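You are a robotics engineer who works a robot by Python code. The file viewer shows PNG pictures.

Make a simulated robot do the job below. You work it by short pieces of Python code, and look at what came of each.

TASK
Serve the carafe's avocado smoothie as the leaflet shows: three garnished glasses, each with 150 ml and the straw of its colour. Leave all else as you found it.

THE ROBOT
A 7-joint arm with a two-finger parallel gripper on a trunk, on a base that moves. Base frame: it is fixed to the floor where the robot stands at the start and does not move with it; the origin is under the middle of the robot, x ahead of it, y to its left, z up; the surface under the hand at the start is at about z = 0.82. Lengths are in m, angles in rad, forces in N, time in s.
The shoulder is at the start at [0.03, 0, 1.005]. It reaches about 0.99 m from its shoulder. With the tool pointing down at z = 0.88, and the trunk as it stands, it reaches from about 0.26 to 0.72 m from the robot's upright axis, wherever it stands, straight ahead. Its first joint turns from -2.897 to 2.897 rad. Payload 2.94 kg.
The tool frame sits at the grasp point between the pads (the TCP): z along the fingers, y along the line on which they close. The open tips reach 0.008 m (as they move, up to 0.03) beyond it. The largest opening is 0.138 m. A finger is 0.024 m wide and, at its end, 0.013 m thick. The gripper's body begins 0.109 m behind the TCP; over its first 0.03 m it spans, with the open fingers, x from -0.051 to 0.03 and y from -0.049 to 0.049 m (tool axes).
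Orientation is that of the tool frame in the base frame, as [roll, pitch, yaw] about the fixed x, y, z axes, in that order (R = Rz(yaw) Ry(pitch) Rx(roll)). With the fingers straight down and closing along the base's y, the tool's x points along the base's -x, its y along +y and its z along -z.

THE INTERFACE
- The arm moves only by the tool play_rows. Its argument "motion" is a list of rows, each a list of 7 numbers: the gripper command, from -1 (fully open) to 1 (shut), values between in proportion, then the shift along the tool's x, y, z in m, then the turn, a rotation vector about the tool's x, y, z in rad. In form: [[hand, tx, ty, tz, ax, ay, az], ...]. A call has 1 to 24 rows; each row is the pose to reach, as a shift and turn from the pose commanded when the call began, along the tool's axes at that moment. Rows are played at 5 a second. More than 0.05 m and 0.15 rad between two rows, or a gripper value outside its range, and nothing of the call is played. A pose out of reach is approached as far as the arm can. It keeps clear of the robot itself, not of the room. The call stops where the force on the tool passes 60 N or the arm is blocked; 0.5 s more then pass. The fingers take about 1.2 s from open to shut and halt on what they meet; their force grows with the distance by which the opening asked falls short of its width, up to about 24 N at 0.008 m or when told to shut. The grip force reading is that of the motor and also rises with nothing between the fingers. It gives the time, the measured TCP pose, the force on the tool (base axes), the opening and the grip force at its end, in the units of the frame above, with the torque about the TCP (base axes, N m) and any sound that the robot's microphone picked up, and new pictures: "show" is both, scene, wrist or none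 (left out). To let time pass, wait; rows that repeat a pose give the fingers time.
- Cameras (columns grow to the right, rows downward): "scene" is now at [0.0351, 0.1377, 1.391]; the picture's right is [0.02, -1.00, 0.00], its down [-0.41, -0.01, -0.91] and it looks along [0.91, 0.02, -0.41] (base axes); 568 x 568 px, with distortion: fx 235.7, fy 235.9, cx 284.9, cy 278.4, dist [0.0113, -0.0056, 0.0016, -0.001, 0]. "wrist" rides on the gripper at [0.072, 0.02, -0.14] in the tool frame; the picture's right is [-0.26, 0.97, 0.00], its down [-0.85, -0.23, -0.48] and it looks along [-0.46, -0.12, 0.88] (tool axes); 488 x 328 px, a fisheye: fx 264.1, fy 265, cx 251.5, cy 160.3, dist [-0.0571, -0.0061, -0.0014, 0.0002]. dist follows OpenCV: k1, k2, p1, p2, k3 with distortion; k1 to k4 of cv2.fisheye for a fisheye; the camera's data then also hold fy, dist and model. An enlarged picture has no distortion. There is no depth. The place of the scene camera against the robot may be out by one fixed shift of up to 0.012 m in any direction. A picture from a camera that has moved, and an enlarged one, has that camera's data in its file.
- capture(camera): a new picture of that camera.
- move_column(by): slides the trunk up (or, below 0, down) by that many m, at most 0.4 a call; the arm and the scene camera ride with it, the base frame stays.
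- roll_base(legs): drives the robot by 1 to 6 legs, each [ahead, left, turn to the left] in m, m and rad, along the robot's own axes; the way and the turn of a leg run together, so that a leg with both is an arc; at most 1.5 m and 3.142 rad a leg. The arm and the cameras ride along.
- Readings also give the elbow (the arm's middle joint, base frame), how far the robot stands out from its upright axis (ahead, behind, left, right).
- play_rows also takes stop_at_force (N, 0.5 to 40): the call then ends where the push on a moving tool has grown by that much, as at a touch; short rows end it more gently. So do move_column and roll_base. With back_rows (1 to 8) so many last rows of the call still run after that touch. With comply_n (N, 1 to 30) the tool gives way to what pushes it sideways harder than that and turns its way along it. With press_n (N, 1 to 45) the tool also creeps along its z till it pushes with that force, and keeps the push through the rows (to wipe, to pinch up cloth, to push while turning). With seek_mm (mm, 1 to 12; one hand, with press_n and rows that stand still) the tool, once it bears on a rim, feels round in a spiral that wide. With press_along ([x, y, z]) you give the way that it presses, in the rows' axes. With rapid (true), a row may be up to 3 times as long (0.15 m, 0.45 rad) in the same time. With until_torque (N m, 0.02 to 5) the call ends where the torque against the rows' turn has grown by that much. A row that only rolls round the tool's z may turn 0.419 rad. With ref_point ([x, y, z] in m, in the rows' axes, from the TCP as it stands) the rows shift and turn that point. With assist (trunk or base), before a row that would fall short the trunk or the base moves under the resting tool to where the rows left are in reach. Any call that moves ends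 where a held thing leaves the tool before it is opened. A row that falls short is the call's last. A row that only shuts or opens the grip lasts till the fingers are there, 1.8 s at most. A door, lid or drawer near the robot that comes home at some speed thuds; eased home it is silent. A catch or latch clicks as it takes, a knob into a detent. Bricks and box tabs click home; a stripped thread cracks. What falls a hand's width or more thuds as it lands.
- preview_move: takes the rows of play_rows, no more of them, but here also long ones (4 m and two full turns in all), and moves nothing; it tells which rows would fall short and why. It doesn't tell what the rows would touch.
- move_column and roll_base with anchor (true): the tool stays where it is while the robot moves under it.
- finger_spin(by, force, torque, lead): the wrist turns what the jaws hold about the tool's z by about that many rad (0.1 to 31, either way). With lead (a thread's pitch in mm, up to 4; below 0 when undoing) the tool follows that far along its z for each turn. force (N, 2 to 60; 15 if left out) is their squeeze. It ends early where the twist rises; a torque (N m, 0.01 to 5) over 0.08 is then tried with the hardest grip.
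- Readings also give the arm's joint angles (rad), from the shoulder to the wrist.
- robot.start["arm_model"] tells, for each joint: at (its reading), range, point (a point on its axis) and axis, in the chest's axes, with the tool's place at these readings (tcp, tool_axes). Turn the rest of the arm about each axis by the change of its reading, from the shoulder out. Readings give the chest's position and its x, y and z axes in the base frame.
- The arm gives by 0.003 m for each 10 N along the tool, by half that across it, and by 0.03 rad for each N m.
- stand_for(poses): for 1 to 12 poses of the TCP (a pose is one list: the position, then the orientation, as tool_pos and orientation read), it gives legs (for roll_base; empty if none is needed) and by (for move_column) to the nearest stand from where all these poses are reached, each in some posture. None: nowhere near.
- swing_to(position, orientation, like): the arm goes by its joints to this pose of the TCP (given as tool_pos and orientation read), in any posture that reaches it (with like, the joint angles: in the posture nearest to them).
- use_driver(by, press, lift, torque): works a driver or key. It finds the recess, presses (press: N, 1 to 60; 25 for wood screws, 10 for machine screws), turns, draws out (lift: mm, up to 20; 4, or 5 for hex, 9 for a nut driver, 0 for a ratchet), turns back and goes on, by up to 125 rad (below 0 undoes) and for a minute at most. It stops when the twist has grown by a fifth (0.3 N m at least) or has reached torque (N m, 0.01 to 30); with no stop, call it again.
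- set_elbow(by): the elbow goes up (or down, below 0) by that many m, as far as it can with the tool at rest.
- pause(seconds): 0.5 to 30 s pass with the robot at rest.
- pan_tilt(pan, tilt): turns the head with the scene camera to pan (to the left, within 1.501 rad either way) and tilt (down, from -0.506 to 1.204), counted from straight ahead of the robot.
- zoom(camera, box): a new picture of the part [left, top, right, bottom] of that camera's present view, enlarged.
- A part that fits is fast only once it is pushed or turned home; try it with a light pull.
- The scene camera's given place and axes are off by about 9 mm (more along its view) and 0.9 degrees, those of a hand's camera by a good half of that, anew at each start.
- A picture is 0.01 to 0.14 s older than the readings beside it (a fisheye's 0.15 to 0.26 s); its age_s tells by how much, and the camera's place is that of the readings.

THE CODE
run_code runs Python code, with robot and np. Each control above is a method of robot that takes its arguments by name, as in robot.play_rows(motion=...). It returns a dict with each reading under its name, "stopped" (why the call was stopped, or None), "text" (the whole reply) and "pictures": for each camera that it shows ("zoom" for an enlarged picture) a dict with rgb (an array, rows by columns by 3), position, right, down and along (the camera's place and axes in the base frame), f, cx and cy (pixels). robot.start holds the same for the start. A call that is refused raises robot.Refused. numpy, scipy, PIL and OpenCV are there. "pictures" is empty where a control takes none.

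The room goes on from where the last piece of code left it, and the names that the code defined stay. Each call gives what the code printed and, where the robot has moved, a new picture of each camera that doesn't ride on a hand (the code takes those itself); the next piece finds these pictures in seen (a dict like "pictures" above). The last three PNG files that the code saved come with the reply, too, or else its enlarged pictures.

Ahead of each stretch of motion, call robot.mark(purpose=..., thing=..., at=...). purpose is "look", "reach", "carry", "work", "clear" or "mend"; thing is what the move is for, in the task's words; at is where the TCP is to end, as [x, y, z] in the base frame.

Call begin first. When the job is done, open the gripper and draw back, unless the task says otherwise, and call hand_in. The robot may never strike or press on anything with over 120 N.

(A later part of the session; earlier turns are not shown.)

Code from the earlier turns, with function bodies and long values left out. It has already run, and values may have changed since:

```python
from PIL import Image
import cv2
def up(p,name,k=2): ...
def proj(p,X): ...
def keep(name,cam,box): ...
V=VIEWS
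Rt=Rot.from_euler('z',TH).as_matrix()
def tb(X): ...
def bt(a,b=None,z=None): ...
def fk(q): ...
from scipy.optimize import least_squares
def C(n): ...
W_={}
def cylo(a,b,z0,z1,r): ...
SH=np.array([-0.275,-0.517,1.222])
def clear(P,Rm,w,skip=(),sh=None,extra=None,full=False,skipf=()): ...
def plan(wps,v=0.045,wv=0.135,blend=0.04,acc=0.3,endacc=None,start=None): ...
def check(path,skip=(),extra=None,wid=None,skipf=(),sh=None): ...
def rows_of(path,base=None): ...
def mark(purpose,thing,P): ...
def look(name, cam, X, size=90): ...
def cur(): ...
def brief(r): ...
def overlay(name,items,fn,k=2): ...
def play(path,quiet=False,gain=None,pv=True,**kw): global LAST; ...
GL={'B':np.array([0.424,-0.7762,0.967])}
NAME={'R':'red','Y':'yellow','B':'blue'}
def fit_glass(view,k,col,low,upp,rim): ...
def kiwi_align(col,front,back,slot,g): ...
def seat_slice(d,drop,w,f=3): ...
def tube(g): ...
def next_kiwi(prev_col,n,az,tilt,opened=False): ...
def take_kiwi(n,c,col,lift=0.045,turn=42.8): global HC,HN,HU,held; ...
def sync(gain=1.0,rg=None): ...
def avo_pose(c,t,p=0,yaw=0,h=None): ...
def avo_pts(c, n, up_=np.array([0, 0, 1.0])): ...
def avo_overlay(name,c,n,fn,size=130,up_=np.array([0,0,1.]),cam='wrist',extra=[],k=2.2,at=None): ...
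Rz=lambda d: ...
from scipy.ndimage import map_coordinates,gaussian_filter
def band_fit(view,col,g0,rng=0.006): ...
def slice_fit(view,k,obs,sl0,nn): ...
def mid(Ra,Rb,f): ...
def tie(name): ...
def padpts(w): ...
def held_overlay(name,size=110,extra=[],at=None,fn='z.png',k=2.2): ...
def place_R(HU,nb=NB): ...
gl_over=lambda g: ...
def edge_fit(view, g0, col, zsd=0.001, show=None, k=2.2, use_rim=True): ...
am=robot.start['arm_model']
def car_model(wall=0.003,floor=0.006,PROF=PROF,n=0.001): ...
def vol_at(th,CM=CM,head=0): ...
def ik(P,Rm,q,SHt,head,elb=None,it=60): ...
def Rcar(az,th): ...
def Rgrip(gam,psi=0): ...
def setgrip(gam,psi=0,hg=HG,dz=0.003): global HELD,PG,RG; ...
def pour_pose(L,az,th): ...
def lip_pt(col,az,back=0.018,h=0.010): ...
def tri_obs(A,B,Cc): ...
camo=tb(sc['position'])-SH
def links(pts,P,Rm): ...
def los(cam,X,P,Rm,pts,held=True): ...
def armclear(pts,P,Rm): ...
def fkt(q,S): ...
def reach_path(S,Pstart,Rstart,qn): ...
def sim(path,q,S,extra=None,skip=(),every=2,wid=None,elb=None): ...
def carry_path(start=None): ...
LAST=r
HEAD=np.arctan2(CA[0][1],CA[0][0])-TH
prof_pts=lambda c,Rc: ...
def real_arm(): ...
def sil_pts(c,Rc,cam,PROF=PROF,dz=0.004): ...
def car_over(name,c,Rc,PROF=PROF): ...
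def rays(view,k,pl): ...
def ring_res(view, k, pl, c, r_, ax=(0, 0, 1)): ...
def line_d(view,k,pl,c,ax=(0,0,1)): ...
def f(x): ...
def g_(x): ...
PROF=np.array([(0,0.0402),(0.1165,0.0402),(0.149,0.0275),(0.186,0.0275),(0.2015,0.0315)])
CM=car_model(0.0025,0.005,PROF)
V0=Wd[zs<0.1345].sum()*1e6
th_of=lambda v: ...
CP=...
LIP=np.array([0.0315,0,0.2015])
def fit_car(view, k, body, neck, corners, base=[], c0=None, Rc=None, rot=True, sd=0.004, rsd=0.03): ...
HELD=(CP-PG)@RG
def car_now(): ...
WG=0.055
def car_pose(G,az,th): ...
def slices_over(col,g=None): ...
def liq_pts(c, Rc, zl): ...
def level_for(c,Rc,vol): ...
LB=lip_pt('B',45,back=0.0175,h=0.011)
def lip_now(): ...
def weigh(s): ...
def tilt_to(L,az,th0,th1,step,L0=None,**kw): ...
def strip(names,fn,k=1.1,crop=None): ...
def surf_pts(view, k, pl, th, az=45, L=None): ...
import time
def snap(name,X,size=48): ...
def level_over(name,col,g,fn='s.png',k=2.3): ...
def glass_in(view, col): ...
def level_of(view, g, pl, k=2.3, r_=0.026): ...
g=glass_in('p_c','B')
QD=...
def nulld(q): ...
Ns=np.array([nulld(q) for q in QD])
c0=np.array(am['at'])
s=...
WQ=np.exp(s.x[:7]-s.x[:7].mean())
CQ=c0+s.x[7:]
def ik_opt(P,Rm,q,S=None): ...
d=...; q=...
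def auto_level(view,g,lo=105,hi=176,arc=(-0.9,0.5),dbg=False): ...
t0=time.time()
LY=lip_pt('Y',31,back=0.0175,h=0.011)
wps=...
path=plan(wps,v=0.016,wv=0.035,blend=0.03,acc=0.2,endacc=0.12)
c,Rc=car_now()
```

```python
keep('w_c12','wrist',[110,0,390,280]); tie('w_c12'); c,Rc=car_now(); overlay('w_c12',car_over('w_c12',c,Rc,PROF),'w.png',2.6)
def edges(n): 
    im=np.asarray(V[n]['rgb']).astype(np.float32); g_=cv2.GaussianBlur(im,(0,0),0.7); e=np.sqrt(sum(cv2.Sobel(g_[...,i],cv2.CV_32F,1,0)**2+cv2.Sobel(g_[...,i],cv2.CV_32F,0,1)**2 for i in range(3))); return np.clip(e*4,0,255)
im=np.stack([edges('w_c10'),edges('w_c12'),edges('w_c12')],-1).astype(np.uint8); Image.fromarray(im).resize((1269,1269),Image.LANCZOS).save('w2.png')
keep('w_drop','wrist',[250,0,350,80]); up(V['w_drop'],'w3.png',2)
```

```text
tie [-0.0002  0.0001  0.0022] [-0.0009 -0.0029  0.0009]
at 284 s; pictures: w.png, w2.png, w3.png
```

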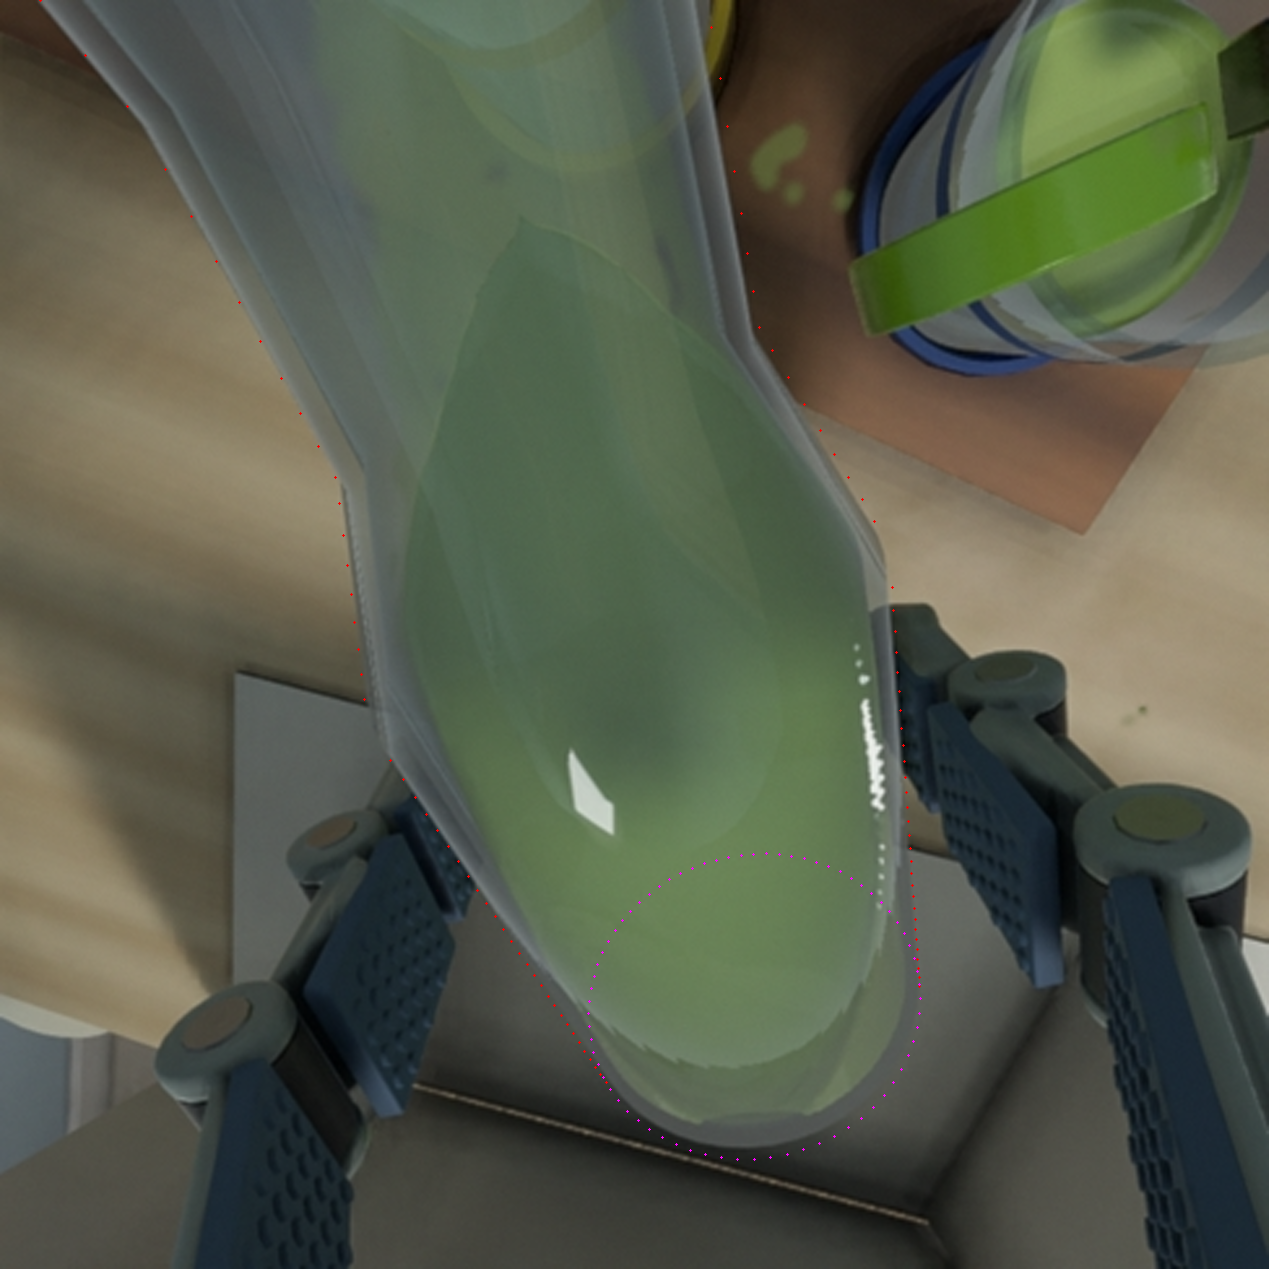

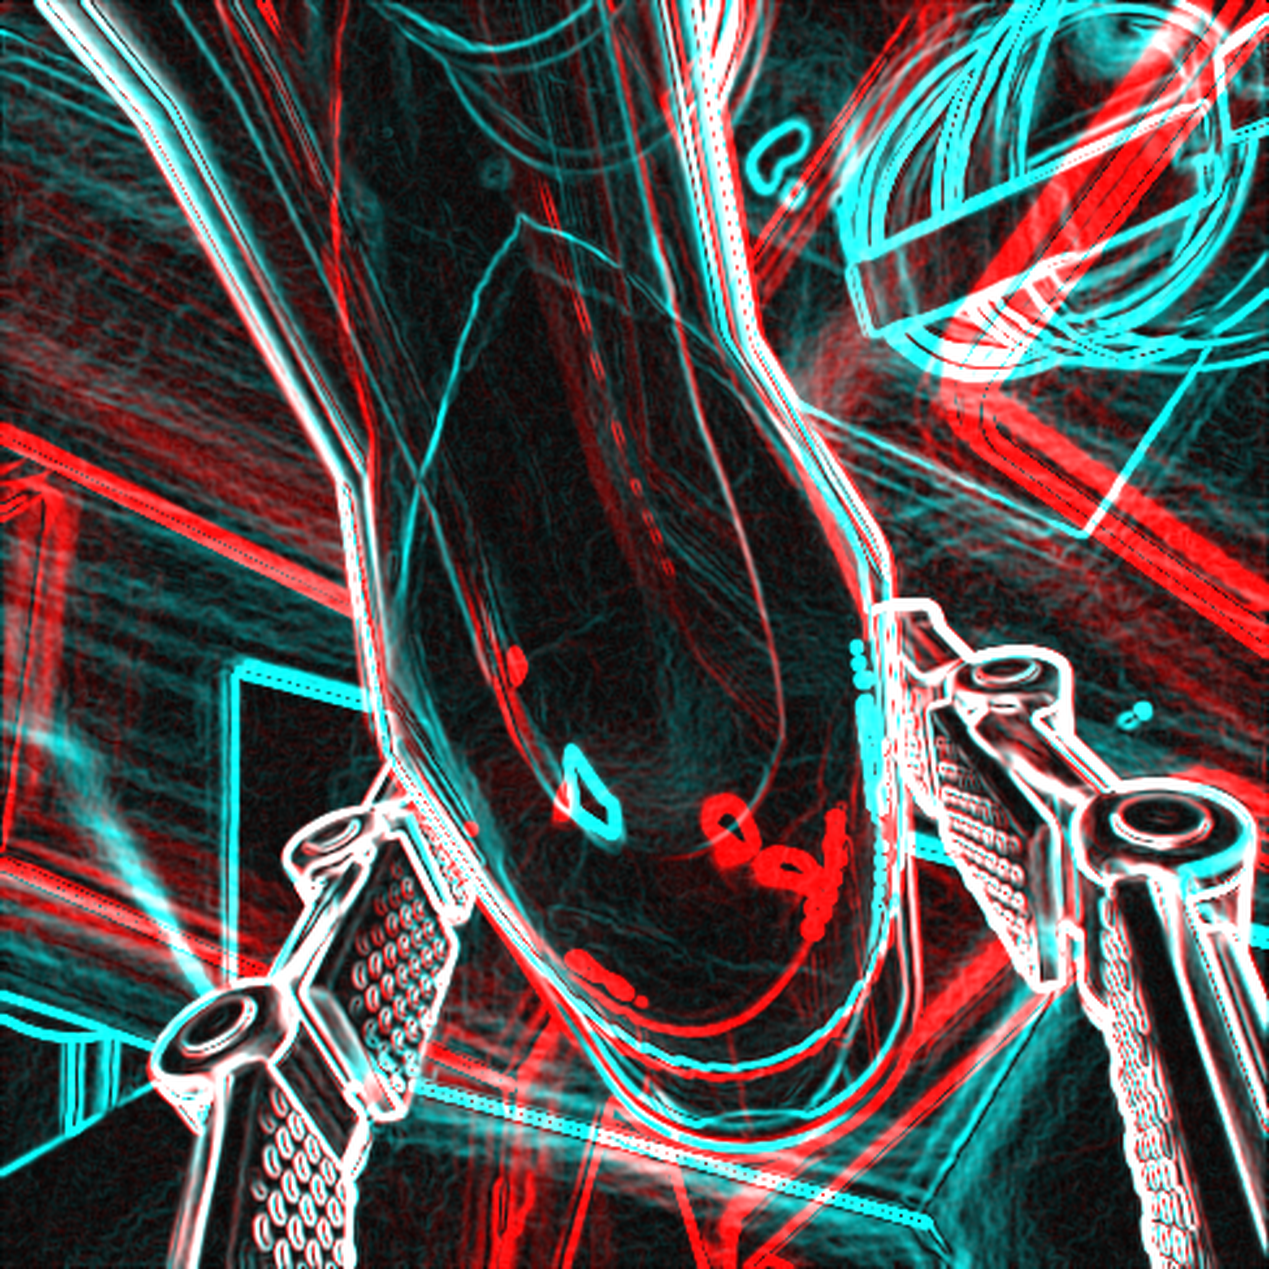

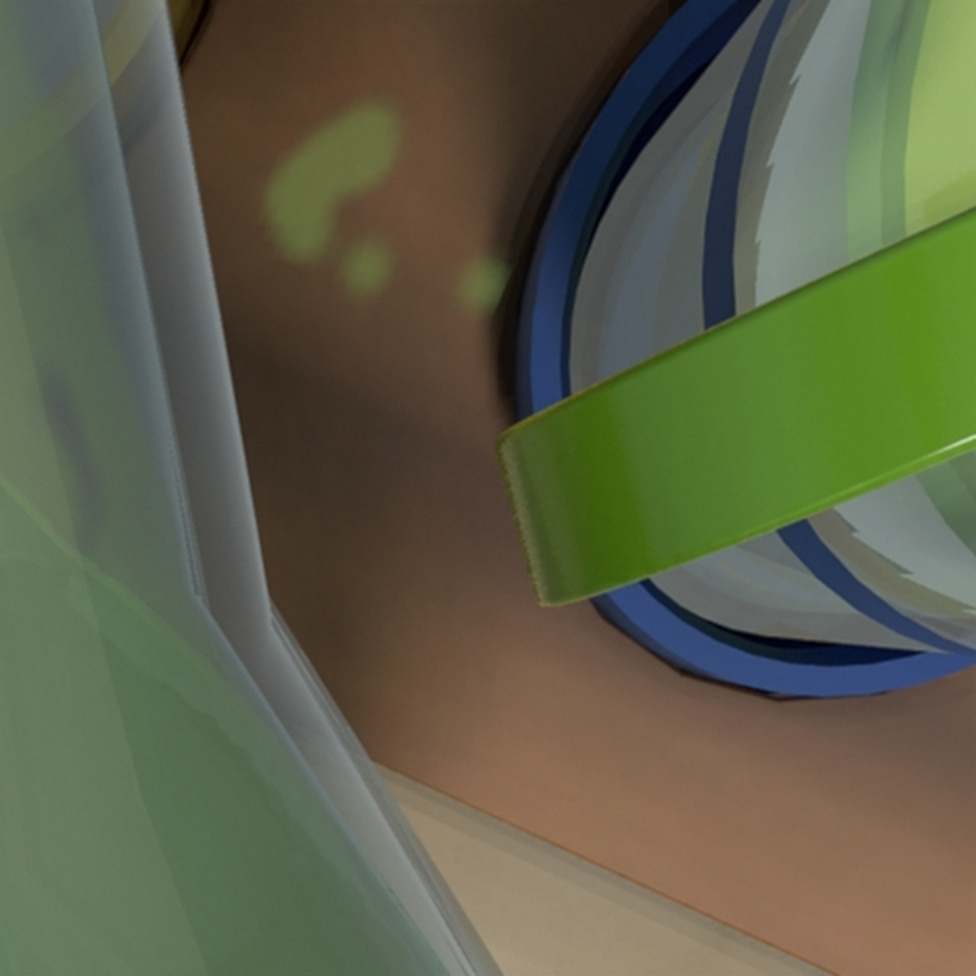

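```python
c,Rc=car_now()
c1,R1=fit_car('w_c12',2.6,[(405,782),(482,893),(592,1048),(889,620),(903,800),(914,950)],[(155,141),(240,291),(336,472),(703,10),(728,175),(752,320)],[(141,120,3),(342,486,2),(755,333,2),(386,752,1),(885,568,1)],[(660,1131),(740,1147),(820,1133),(880,1085)],c,Rc)
print('lip shift',(c1+R1@LIP)-(c+Rc@LIP),'tilt',np.degrees(np.arccos(R1[2,2])))
overlay('w_c12',car_over('w_c12',c1,R1,PROF),'w.png',2.6)
# the same fit on the picture taken at the blue glass, as a control
tie('w_c10')
c2,R2=fit_car('w_c10',2.6,[(400,780),(480,895),(590,1055),(894,620),(905,800),(918,960)],[(150,138),(240,300),(335,476),(711,10),(735,175),(757,325)],[(138,117,3),(341,487,2),(759,336,2),(381,752,1),(891,573,1)],[(660,1138),(740,1159),(820,1146),(880,1095)],c,Rc)
print('lip shift',(c2+R2@LIP)-(c+Rc@LIP),'tilt',np.degrees(np.arccos(R2[2,2])))
g=glass_in('s_p6','Y'); print(g-GL['Y'])
dd=g-GL['Y']
overlay('s_p6',car_over('s_p6',c1+dd,R1,PROF)+gl_over(g),'s.png',2.3)
```

```text
shift [ 0.0001  0.0006 -0.0018] turn deg [ 0.09 -0.22  0.09] res [ 2.1  1.1 -2.2 -0.1  0.1 -0.1 -0.9 -1.6 -0.4  0.2 -0.5 -0.4  0.1  0.2
  0.1  1.2  0.1  1.   0.7  0.3  0.3]
lip shift [-0.      0.0007 -0.0013] tilt 69.7631143344522
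tie [0.0123 0.1146 0.0009] [ 0.0642 -0.1155  0.2085]
shift [-0. -0.  0.] turn deg [ 0. -0. -0.] res [ 1.4  0.2 -1.5  0.  -0.8  0.4 -0.5 -0.7 -0.2  0.6  0.  -0.6  0.1  0.1
  0.4  0.9  0.1  0.5  0.1  1.   0.9]
lip shift [-0. -0.  0.] tilt 69.9946746507827
[-0.0015 -0.0015  0.    ]
at 284 s; pictures: w.png, s.png
```

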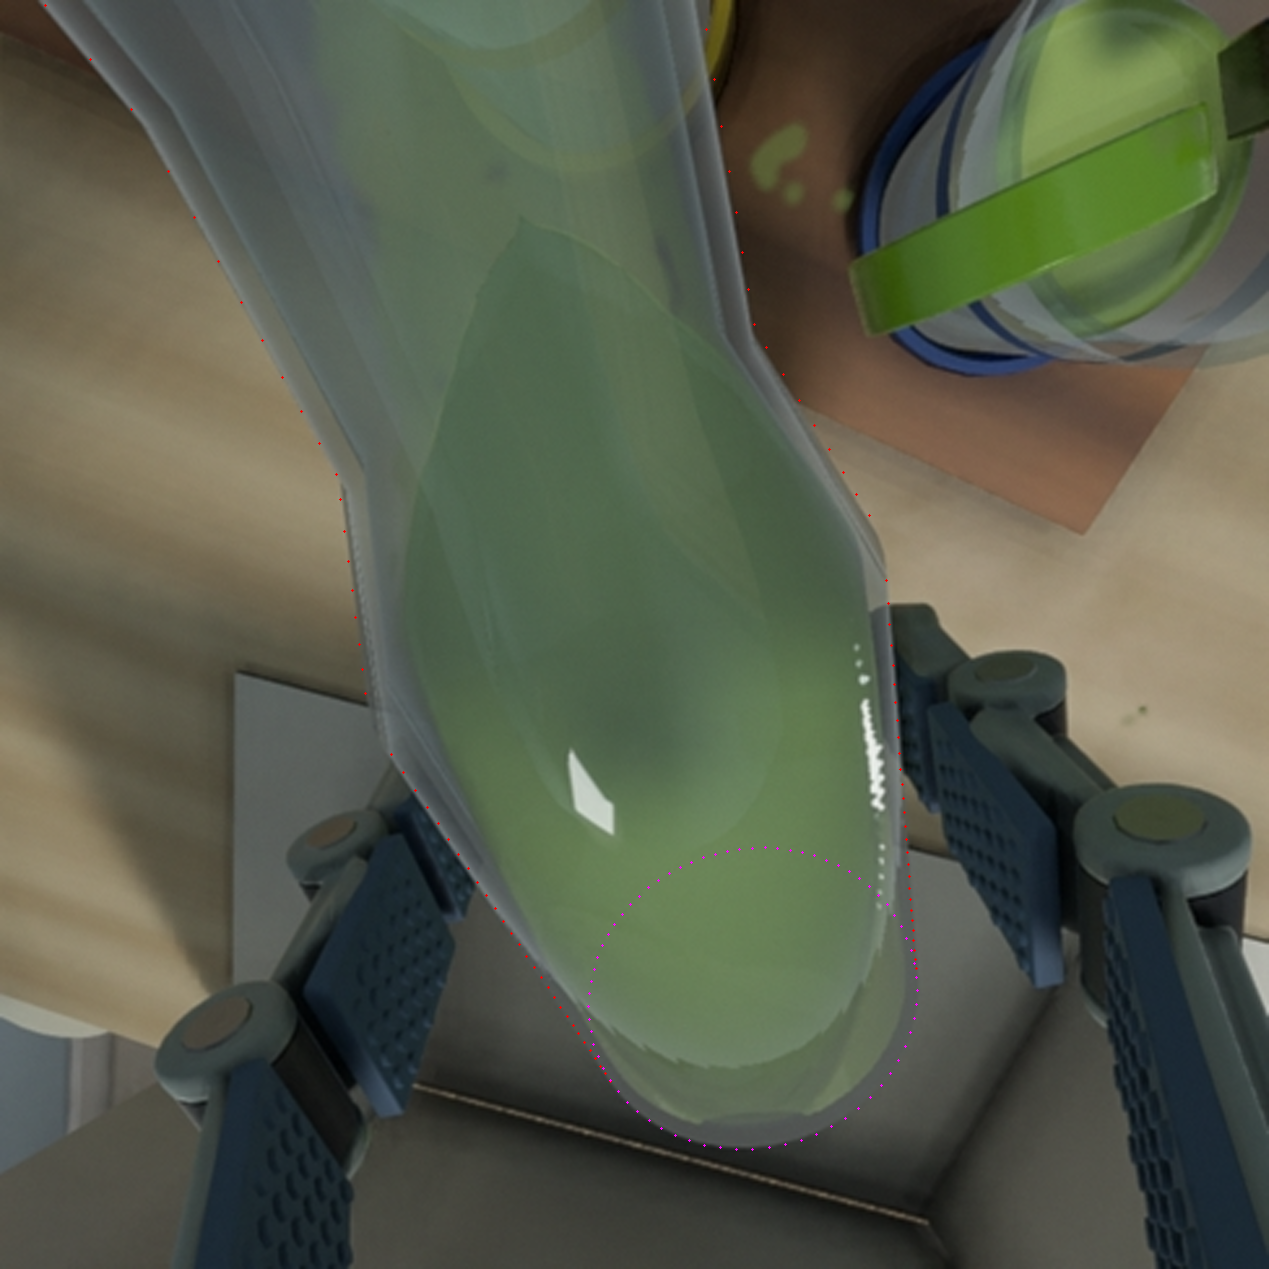

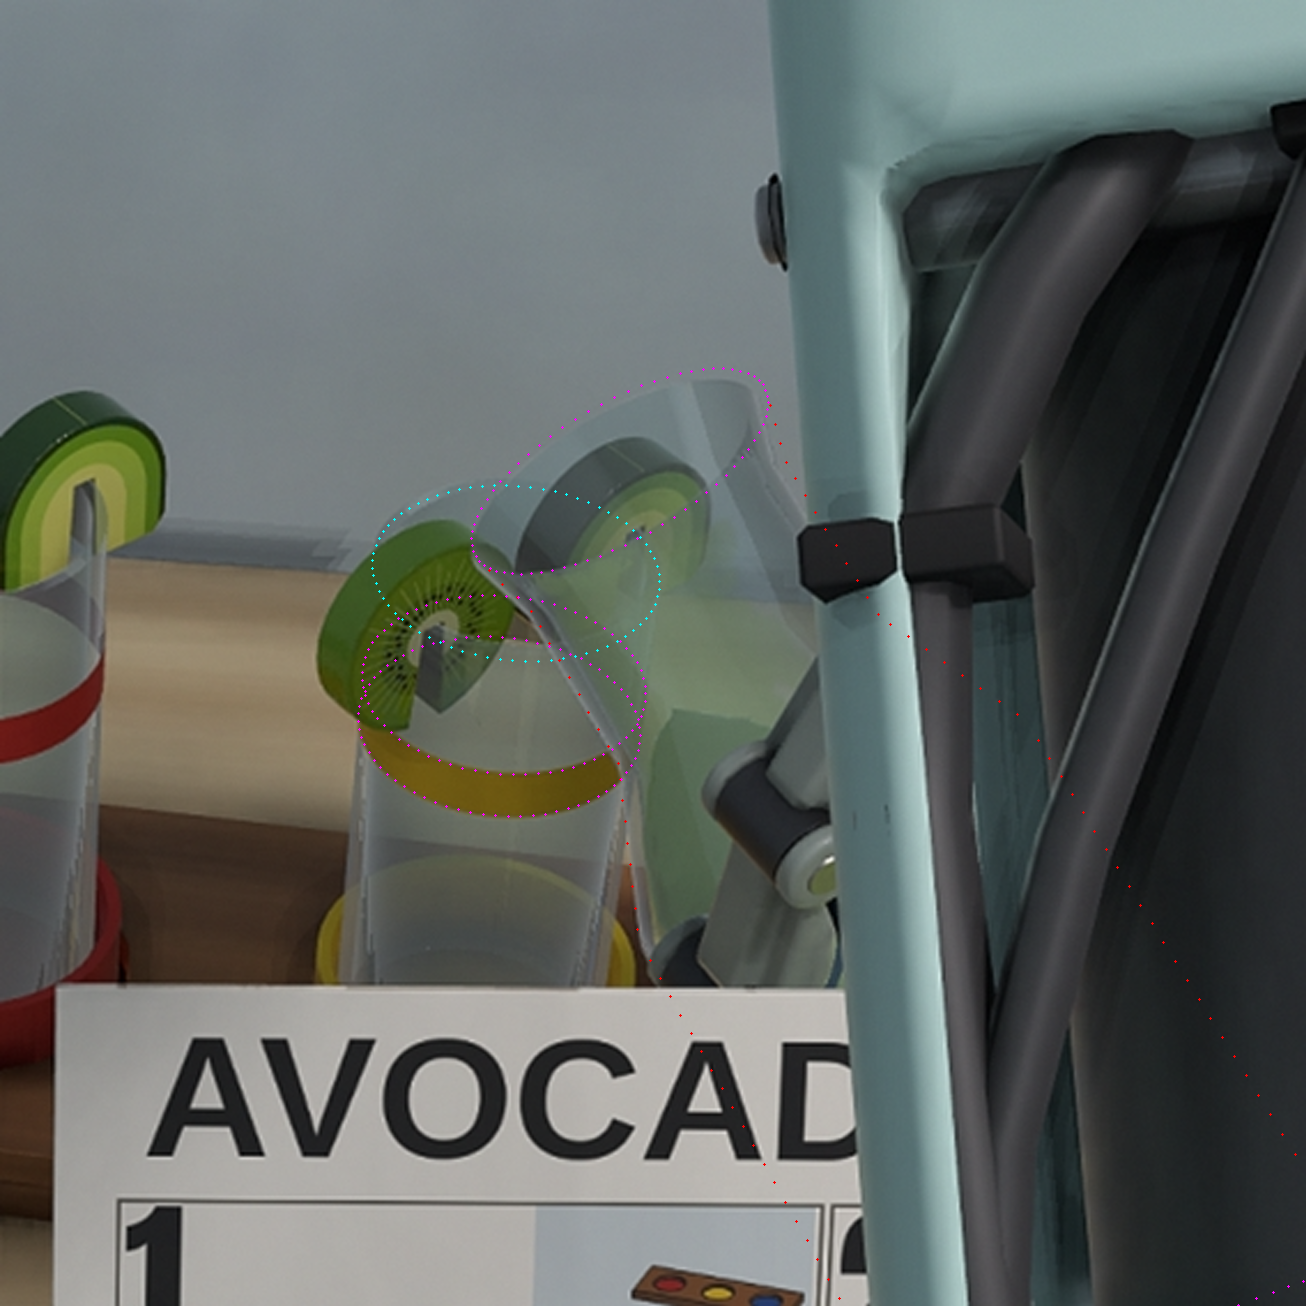

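```python
P,Rm=cur(); RG=R1.T@Rm; PG=R1.T@(P-c1); HELD=(CP-PG)@RG
sync(0.6); c,Rc=car_now(); L0=c+Rc@LIP; th0=np.degrees(np.arccos(Rc[2,2])); print(L0,th0)
def pour(col,L,az,th_start,th_end,slope=20.5,target=150.0):
    c,Rc=car_now(); L0=c+Rc@LIP; th0=np.degrees(np.arccos(Rc[2,2])); X=GL[col]+[-0.012,-0.012,-0.02]
    snap('q0',X); g=glass_in('q0',col)
    n=int(np.ceil((th_start-th0)/1.25)); m=int(np.ceil((th_end-th_start)/0.21))
    path=[pour_pose(L0+(L-L0)*i/n,az,th0+(th_start-th0)*i/n)+(WG,) for i in range(1,n+1)]+[pour_pose(L,az,th_start+(th_end-th_start)*i/m)+(WG,) for i in range(1,m+1)]
    assert check(path[::3]+[pour_pose(L,az,th_end+1.5)+(WG,)],extra=HELD,wid=0.078)>0.005
    t=robot.preview_move(motion=rows_of(path[::2]+[pour_pose(L,az,th_end+1.5)+(WG,)]))['text']; assert 'every row' in t,t
    mark('work','pour the smoothie into the %s glass'%NAME[col],path[-1][0])
    r=play(path,gain=0,quiet=True,pv=False); th=th_end; log=[]; t0=r['clock']
    if r['stopped']: return g,th,X
    snap('q1',X); log.append((0,auto_level('q1',g,lo=100,hi=162)))
    r=robot.pause(seconds=0.5); snap('q2',X); v1,s1=auto_level('q2',g,lo=100,hi=162); t1=r['clock']; log.append((t1-t0,v1,s1))
    if not(v1>146 and s1>0.025):
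        r=robot.pause(seconds=0.5); snap('q3',X); v2,s2=auto_level('q3',g,lo=100,hi=162); t2=r['clock']; log.append((t2-t0,v2,s2))
        a=np.exp(-(t2-t1)/1.6); pred=v2+(v2-v1)*a/(1-a); log.append(('pred',pred))
    else: v2,s2,pred=v1,s1,170; V['q3']=V['q2']
    if min(s1,s2)>0.025 and v2>=v1:
        if pred<target-2.5:
            d=min((target-pred)/slope,1.0); th+=d; r=tilt_to(L,az,th-d,th,0.3,pv=False); log.append(('add',d))
        elif pred>target+3 and v2>target-9:
            d=min((pred-target)/slope,3) if v2<target-3 else 3; th-=d; r=tilt_to(L,az,th+d,th,1.5,pv=False); log.append(('back',d))
    r=robot.pause(seconds=2.5); snap('q4',X); log.append((r['clock']-t0,auto_level('q4',g,lo=100,hi=162)))
    print(log,th,LAST['joint angles']); return g,th,X
LY=lip_pt('Y',31,back=0.017,h=0.011)
g,thY,X=pour('Y',LY,31,77.4,83.1)
strip(['q1','q2','q3','q4'],'s.png',1.0,(80,100,480,520)); level_over('q4','Y',g,'s2.png')
```

```text
[ 0.4211 -0.6748  0.9787] 69.76065520929338
13 rows; reach 0.6335 clear [(0.0088, 'KY', 'held', 12), (0.0106, 'GY', 'held', 0), (0.0129, 'KB', 'held', 0), (0.0139, 'AY', 'held', 1)]
[(0, (110.4, 0.034)), (1.099999999999966, 125.5, 0.04), (2.0, 134.6, 0.04), ('pred', np.float64(146.65210764030562)), ('add', np.float64(0.16331182242411632)), (5.5, (150.1, 0.043))] 83.26331182242411 [-0.077, 0.864, -0.562, 1.189, 0.412, 1.408, 2.307]
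at 298 s; pictures: scene, s.png, s2.png
```

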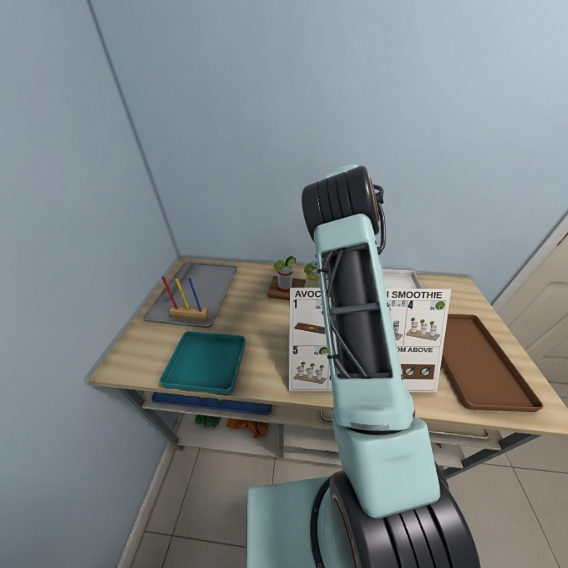

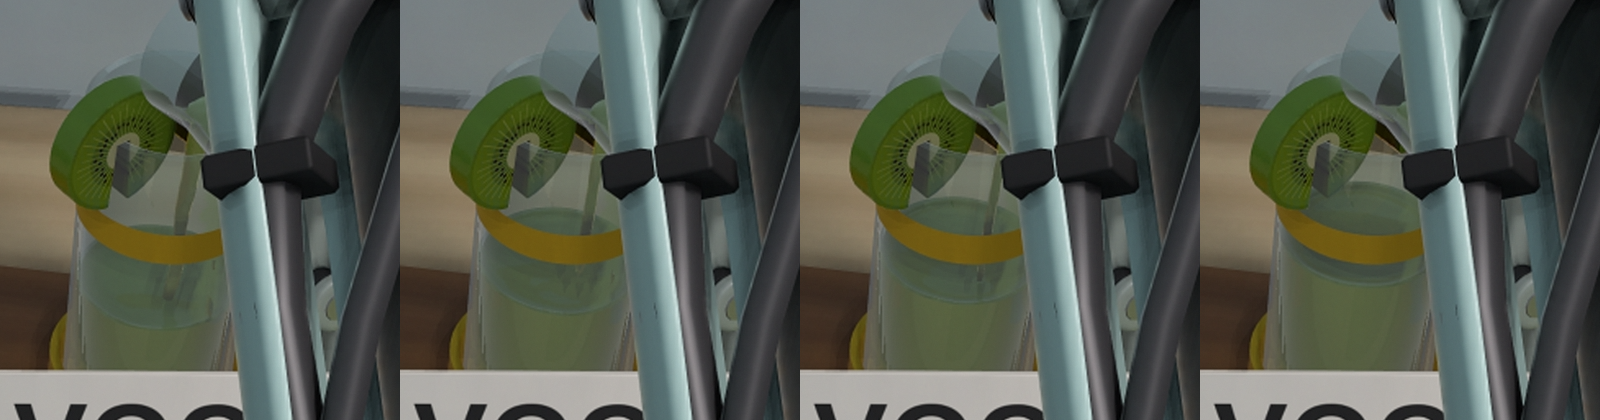

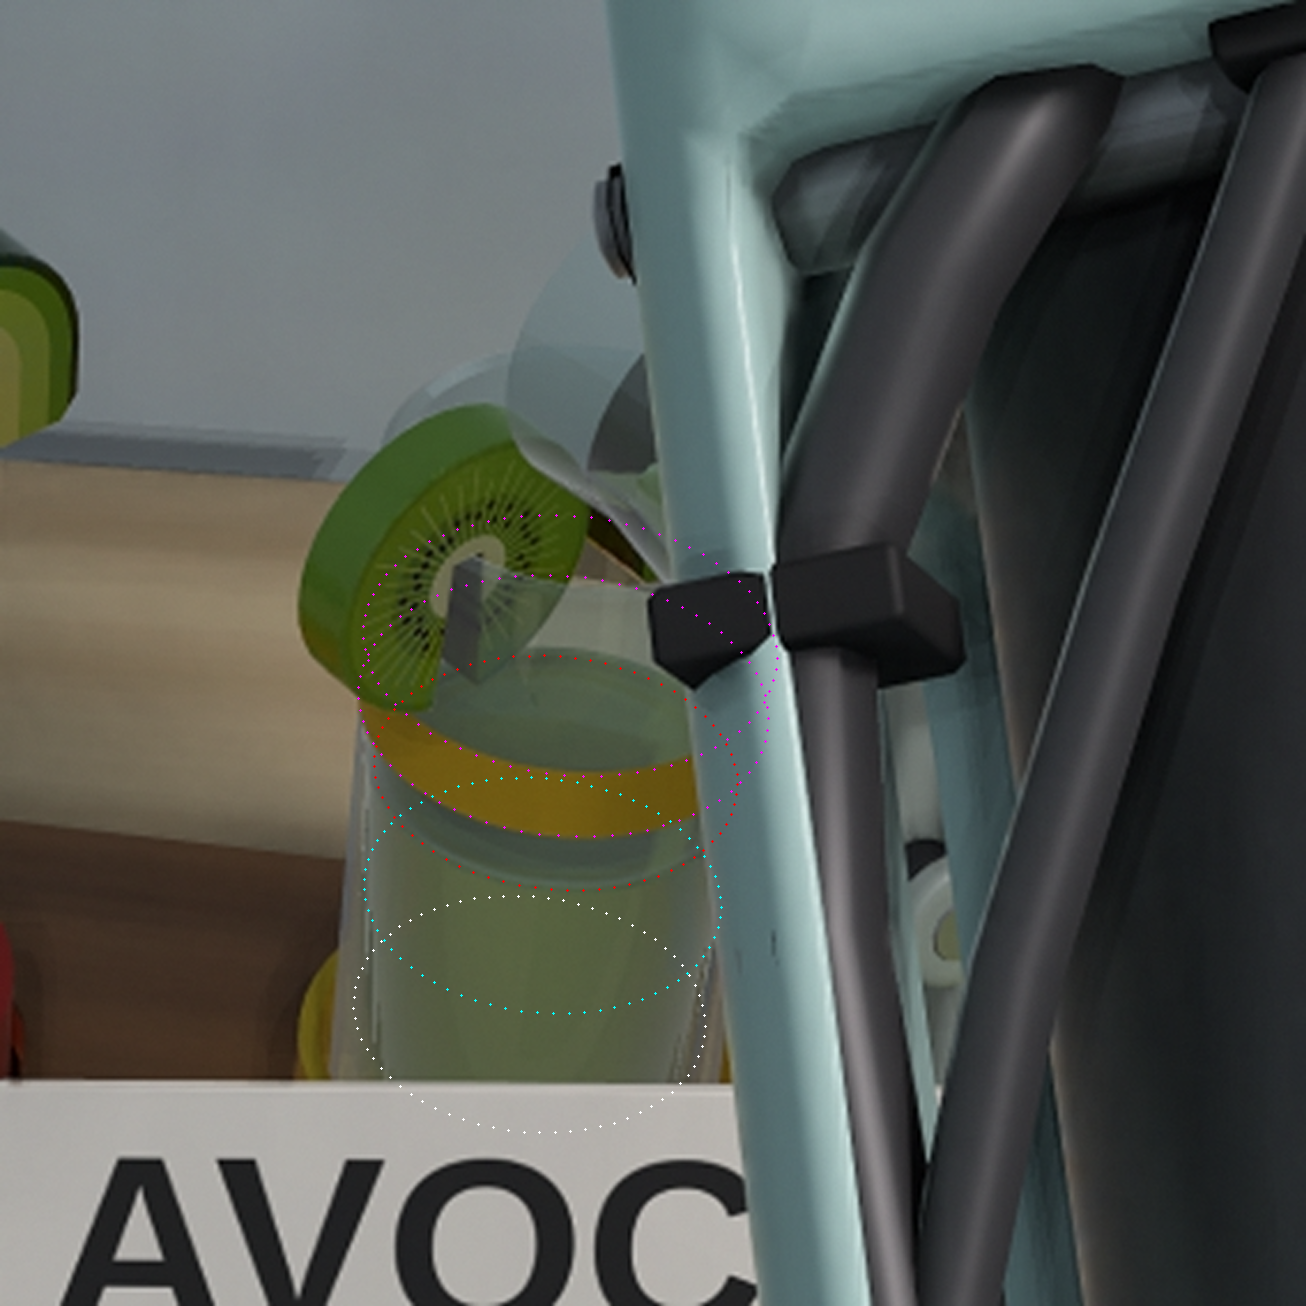

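```python
r=weigh(2.5); snap('q5',X); print(auto_level('q5',g,lo=100,hi=162))
LR=lip_pt('R',35,back=0.017,h=0.011)
back=plan([pour_pose(LY+[0,0,0.004],31,76)+(WG,)],v=0.016,wv=0.028,acc=0.4)
r=play(back,gain=0,quiet=True); snap('q6',X)
r=robot.pause(seconds=2.0); snap('q7',X)
wps=[pour_pose(LY+[0.001,0.001,0.045],31,75.5)+(WG,),pour_pose(LR+[0,0,0.045],35,75.5)+(WG,),pour_pose(LR+[0,0,0.002],35,77)+(WG,)]
path=plan(wps,v=0.018,wv=0.035,blend=0.025,acc=0.2,endacc=0.12)
c=check(path,extra=HELD,wid=0.078); c2=check(path[3:-4],extra=HELD,wid=0.078)
for th in (84,93): print(clear(*pour_pose(LR,35,th),0.078,extra=HELD,full=True))
assert c>0.008 and c2>0.014
mark('carry','carafe to the red glass',path[-1][0])
r=play(path,gain=0); print(real_arm(),lip_now(),LR)
keep('w_c13','wrist',[110,0,390,280]); tie('w_c13'); c,Rc=car_now(); overlay('w_c13',car_over('w_c13',c,Rc,PROF)+gl_over(GL['R']),'w.png',2.6)
look('s_p7','scene',GL['R']+[-0.012,-0.03,-0.012],70); overlay('s_p7',car_over('s_p7',c,Rc,PROF)+gl_over(GL['R']),'s.png',2.3)
strip(['q5','q6','q7'],'s2.png',1.2,(80,100,480,520))
```

```text
t 300.3 weigh [-0.8, 0.3, -3.8] [-0.15, 0.06, -4.06] T [0.01, -0.03, 0.03]
(145.1, 0.032)
16 rows; reach 0.6152 clear [(0.011, 'KR', 'held', 15), (0.0115, 'KY', 'held', 0), (0.013, 'GR', 'held', 15), (0.0139, 'AR', 'held', 15), (0.0164, 'AY', 'held', 0)]
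9 rows; reach 0.6152 clear [(0.0235, 'KR', 'held', 8), (0.0259, 'KY', 'held', 8), (0.0268, 'AR', 'held', 8), (0.032, 'KB', 'held', 0), (0.0375, 'AY', 'held', 0)]
([(0.0103, 'KR', 'held'), (0.011, 'GR', 'held'), (0.0132, 'AR', 'held'), (0.0191, 'KY', 'held'), (0.037, 'GY', 'held'), (0.0469, 'GY', 'finger')], 0.6469)
([(0.0092, 'KR', 'held'), (0.011, 'GR', 'held'), (0.0129, 'AR', 'held'), (0.0244, 'KY', 'held'), (0.0427, 'GY', 'held'), (0.052, 'GY', 'finger')], 0.69)
t 308.8 tcp [ 0.3225 -0.6345  0.9927] w 0.0782 gf 23.4 F [0.6, -0.3, -3.9] T [0.01, -0.06, -0.02] stopped None q [-0.234, 0.834, -0.538, 1.26, 0.48, 1.279, 2.361] elbow [ 0.023 -0.622  1.374] sh z 1.1543
   err [0.0005 0.0007 0.0003] [ 0.0016 -0.0011 -0.0012]
(0.132, 'leaf') (array([ 0.4247, -0.5612,  0.9798]), 76.9) [ 0.4246 -0.5623  0.978 ]
tie [ 0.0006 -0.0017  0.0014] [-0.0019  0.003  -0.0027]
at 310 s; pictures: scene, w.png, s.png, s2.png
```

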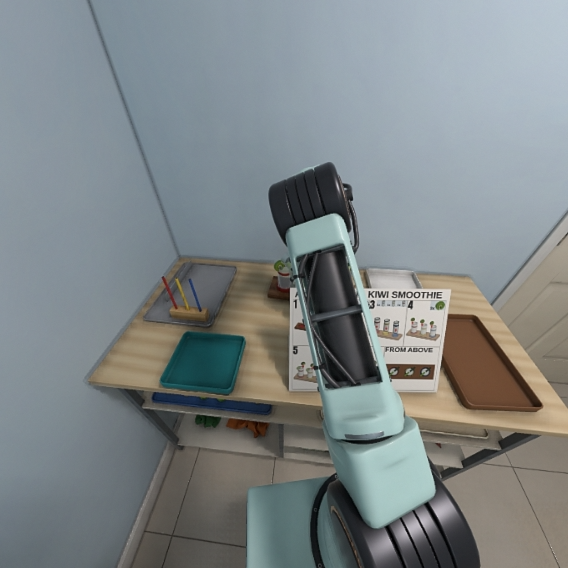

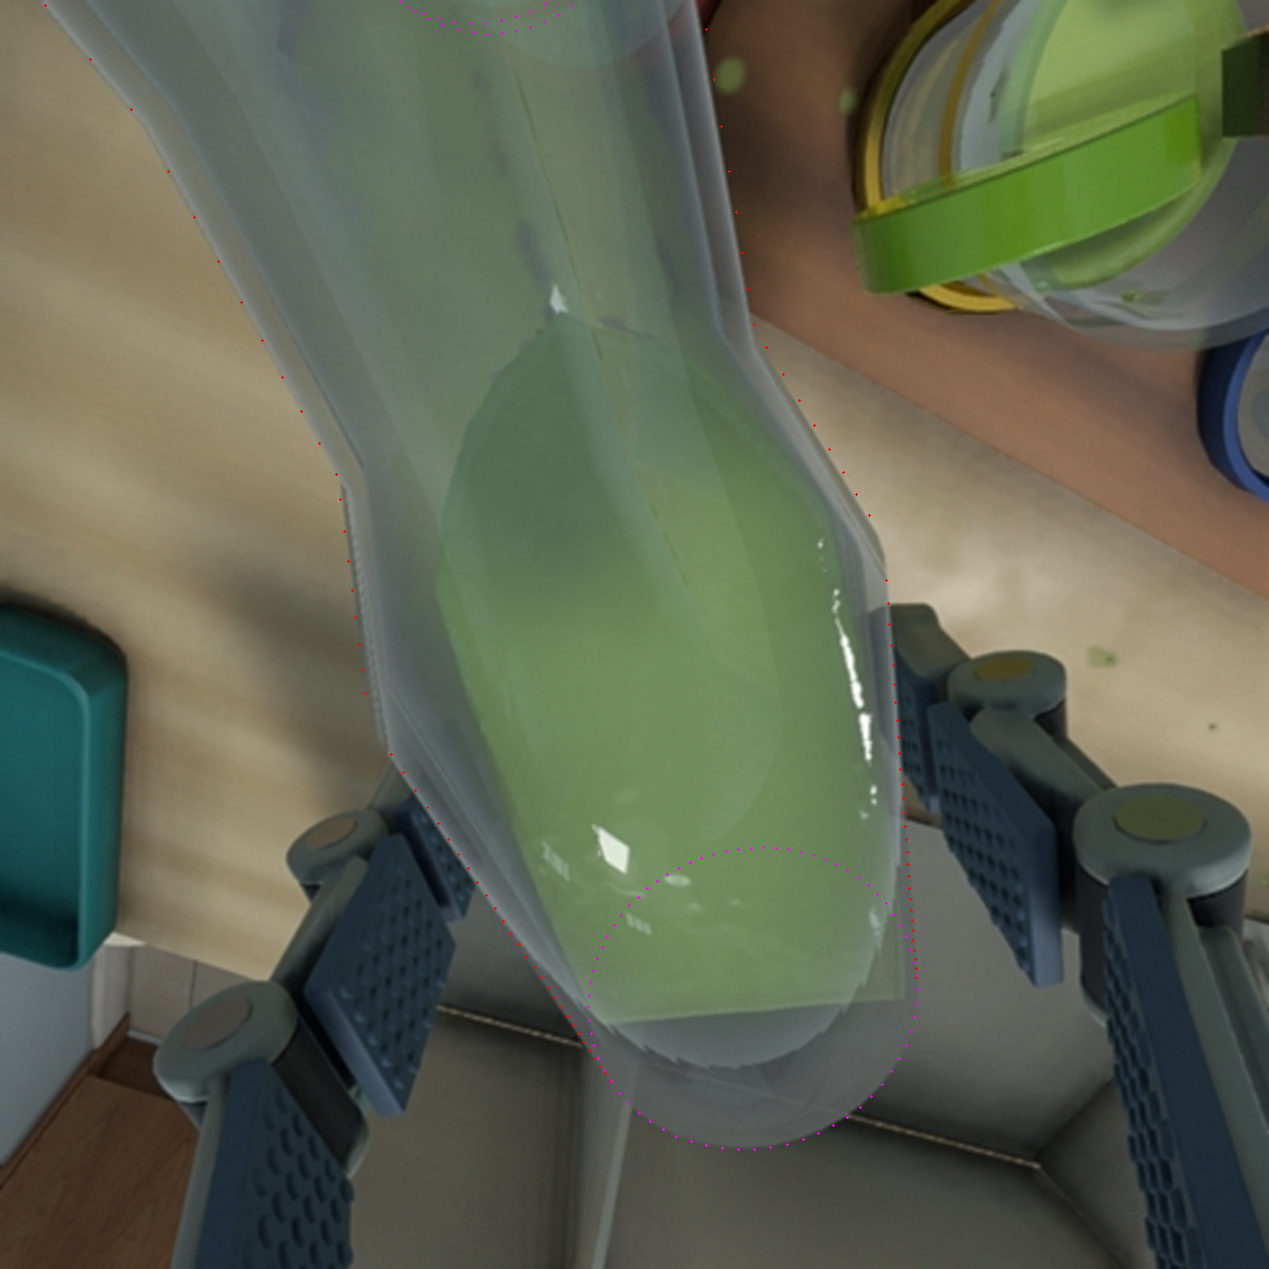

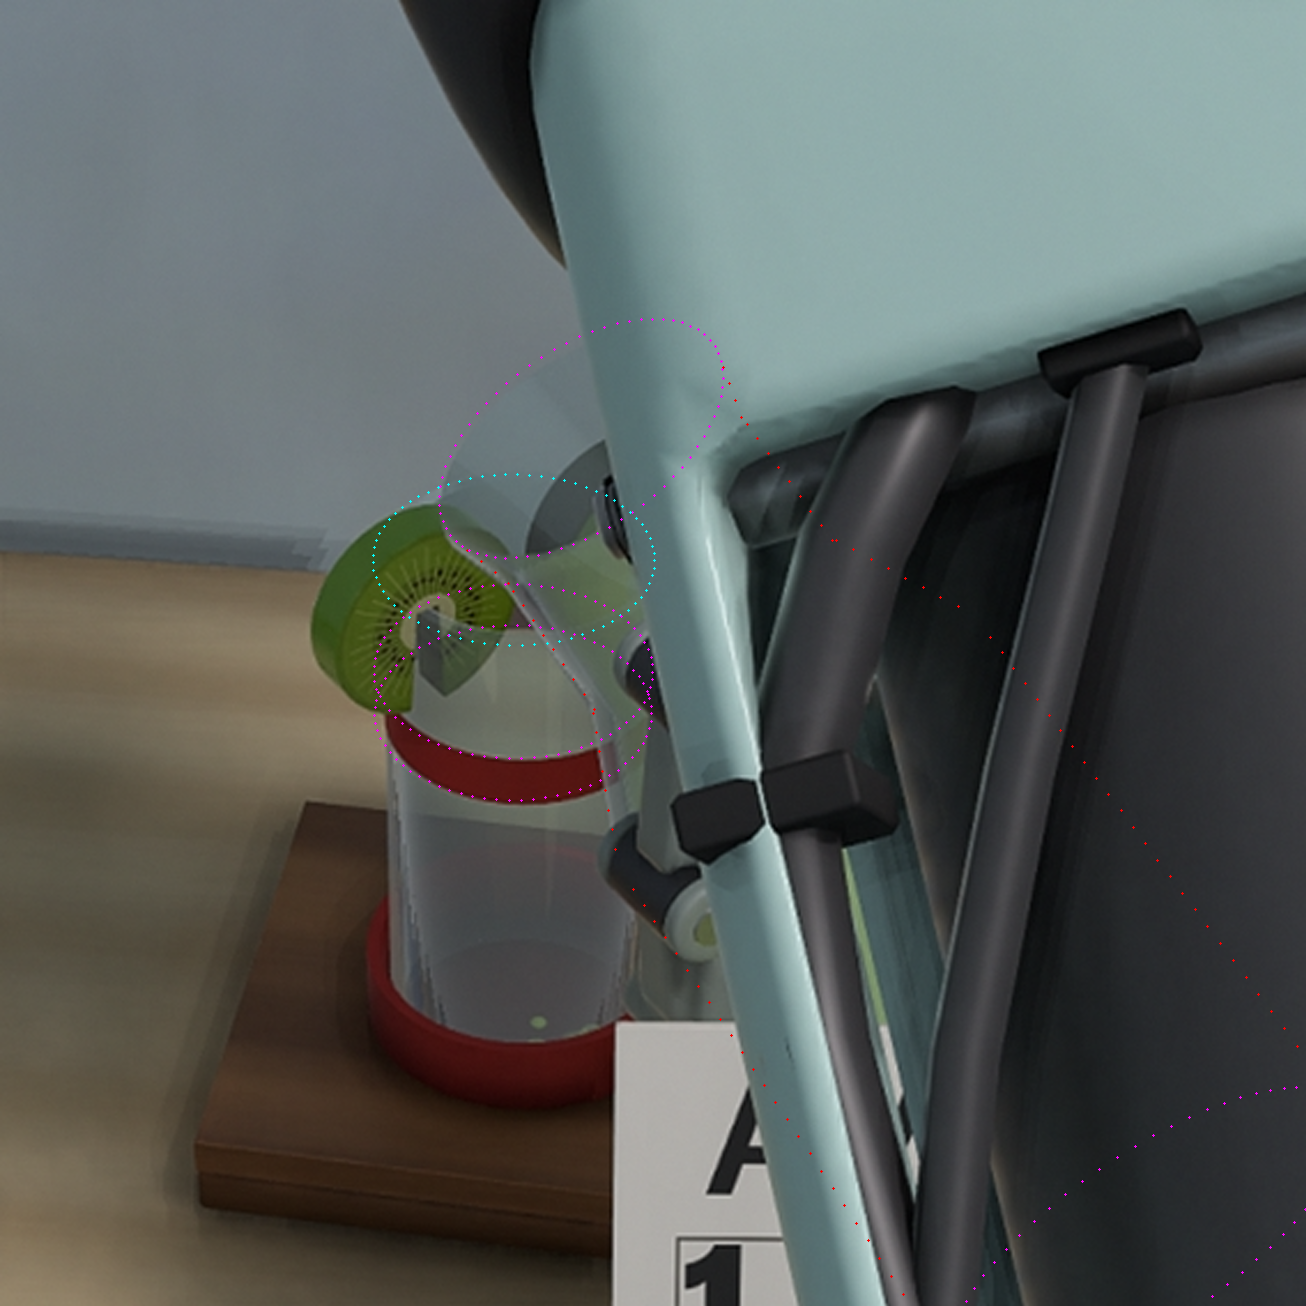

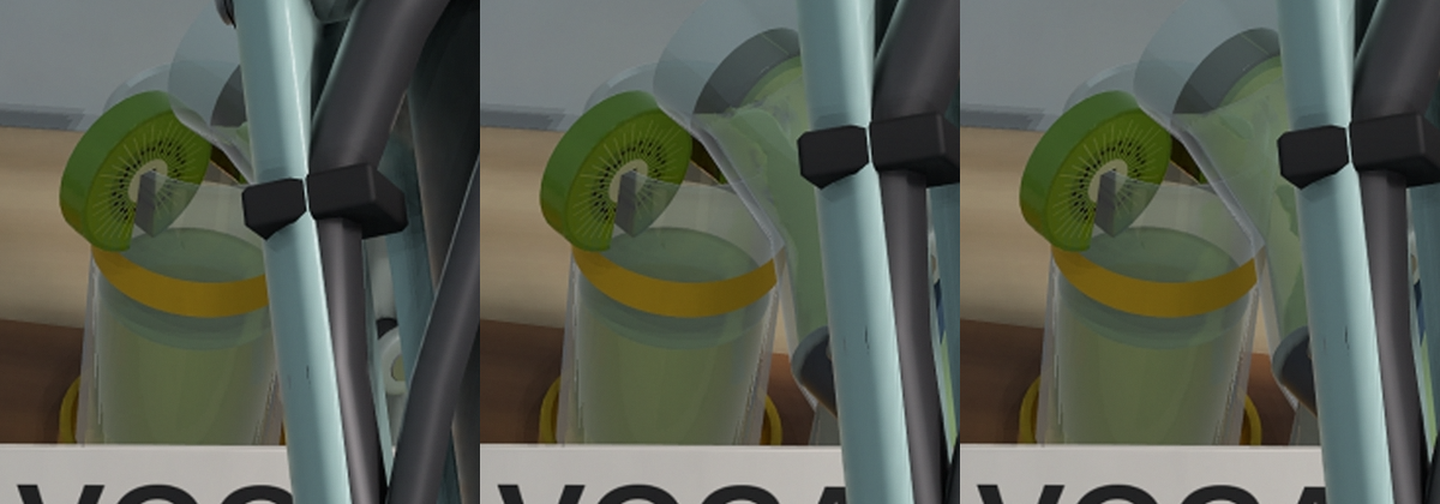

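```python
r=weigh(4); W_before_R=r['mean force'][2]
col,L,az='R',LR,35
X=GL[col]+[-0.012,-0.012,-0.02]; snap('q0',X); g=glass_in('q0',col); print(g-GL[col])
c,Rc=car_now(); L0=c+Rc@LIP; th0=np.degrees(np.arccos(Rc[2,2])); ths,the=84.2,89.7
n=int(np.ceil((ths-th0)/1.25)); m=int(np.ceil((the-ths)/0.22))
path=[pour_pose(L0+(L-L0)*i/n,az,th0+(ths-th0)*i/n)+(WG,) for i in range(1,n+1)]+[pour_pose(L,az,ths+(the-ths)*i/m)+(WG,) for i in range(1,m+1)]
assert check(path[::3]+[pour_pose(L,az,95)+(WG,)],extra=HELD,wid=0.078)>0.005
t=robot.preview_move(motion=rows_of(path[::2]+[pour_pose(L,az,95)+(WG,)]))['text']; assert 'every row' in t,t
mark('work','pour the smoothie into the red glass',pour_pose(L,az,91)[0])
r=play(path,gain=0,quiet=True,pv=False); th=the; t0=r['clock']; log=[]; target=154.0
assert not r['stopped']
snap('q1',X); v,s_=auto_level('q1',g,lo=80,hi=162); tp=t0; log.append((0,v,s_)); names=['q1']; last_d=0
for i in range(9):
    if i==0 or d==0: r=robot.pause(seconds=0.5)
    else: r=tilt_to(L,az,th,th+d,0.22,pv=False); th+=d
    nm='r%d'%i; snap(nm,X); names.append(nm); v2,s2=auto_level(nm,g,lo=80,hi=162); t2=r['clock']
    if s2<0.02 or v2<v-3: log.append(('lost',v2,s2)); break
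    a=np.exp(-max(t2-tp,0.6)/1.6); pred=v2+(v2-v)*a/(1-a)+(0.5*13*d if i else 0)
    log.append((round(t2-t0,1),round(th,2),v2,s2,round(pred,1))); rate=(v2-v)/max(t2-tp,0.6); v,tp=v2,t2
    if v2>=target-1.5 and pred>target+2:
        r=tilt_to(L,az,th,th-4,1.5,pv=False); th-=4; log.append('cut'); break
    d=float(np.clip((target-pred)/15,0,0.66)); d=d if d>0.12 and th+d<95 else 0
    if d==0 and rate<2.5: break
r=robot.pause(seconds=1.5); snap('q4',X); log.append((r['clock']-t0,auto_level('q4',g,lo=100,hi=162)))
print(log,th,LAST['joint angles']); thR=th
strip([names[0],names[len(names)//2],names[-1],'q4'],'s.png',1.0,(80,100,480,520)); level_over('q4','R',g,'s2.png')
```

```text
t 313.6 weigh [1.0, -0.1, -4.0] [0.11, 0.01, -3.97] T [0.04, -0.02, -0.01]
[-0.0011 -0.0022  0.    ]
12 rows; reach 0.6995 clear [(0.0089, 'KR', 'held', 11), (0.011, 'GR', 'held', 2), (0.0128, 'AR', 'held', 11)]
[(0, 91.2, 0.032), (1.0, 89.7, 104.5, 0.036, np.float64(119.8)), (2.1, 90.36, 116.9, 0.036, np.float64(133.7)), (3.3, 91.02, 125.4, 0.036, np.float64(137.3)), (4.7, 91.68, 138.2, 0.037, np.float64(151.6)), (5.4, 91.84, 145.2, 0.036, np.float64(159.0)), (6.4, 91.84, 151.9, 0.045, np.float64(159.6)), (7.3, 91.84, 156.3, 0.049, np.float64(162.1)), 'cut', (10.5, (160.1, 0.053))] 87.83731946218023 [-0.206, 0.977, -0.552, 0.944, 0.41, 1.59, 2.477]
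at 331 s; pictures: scene, s.png, s2.png
```

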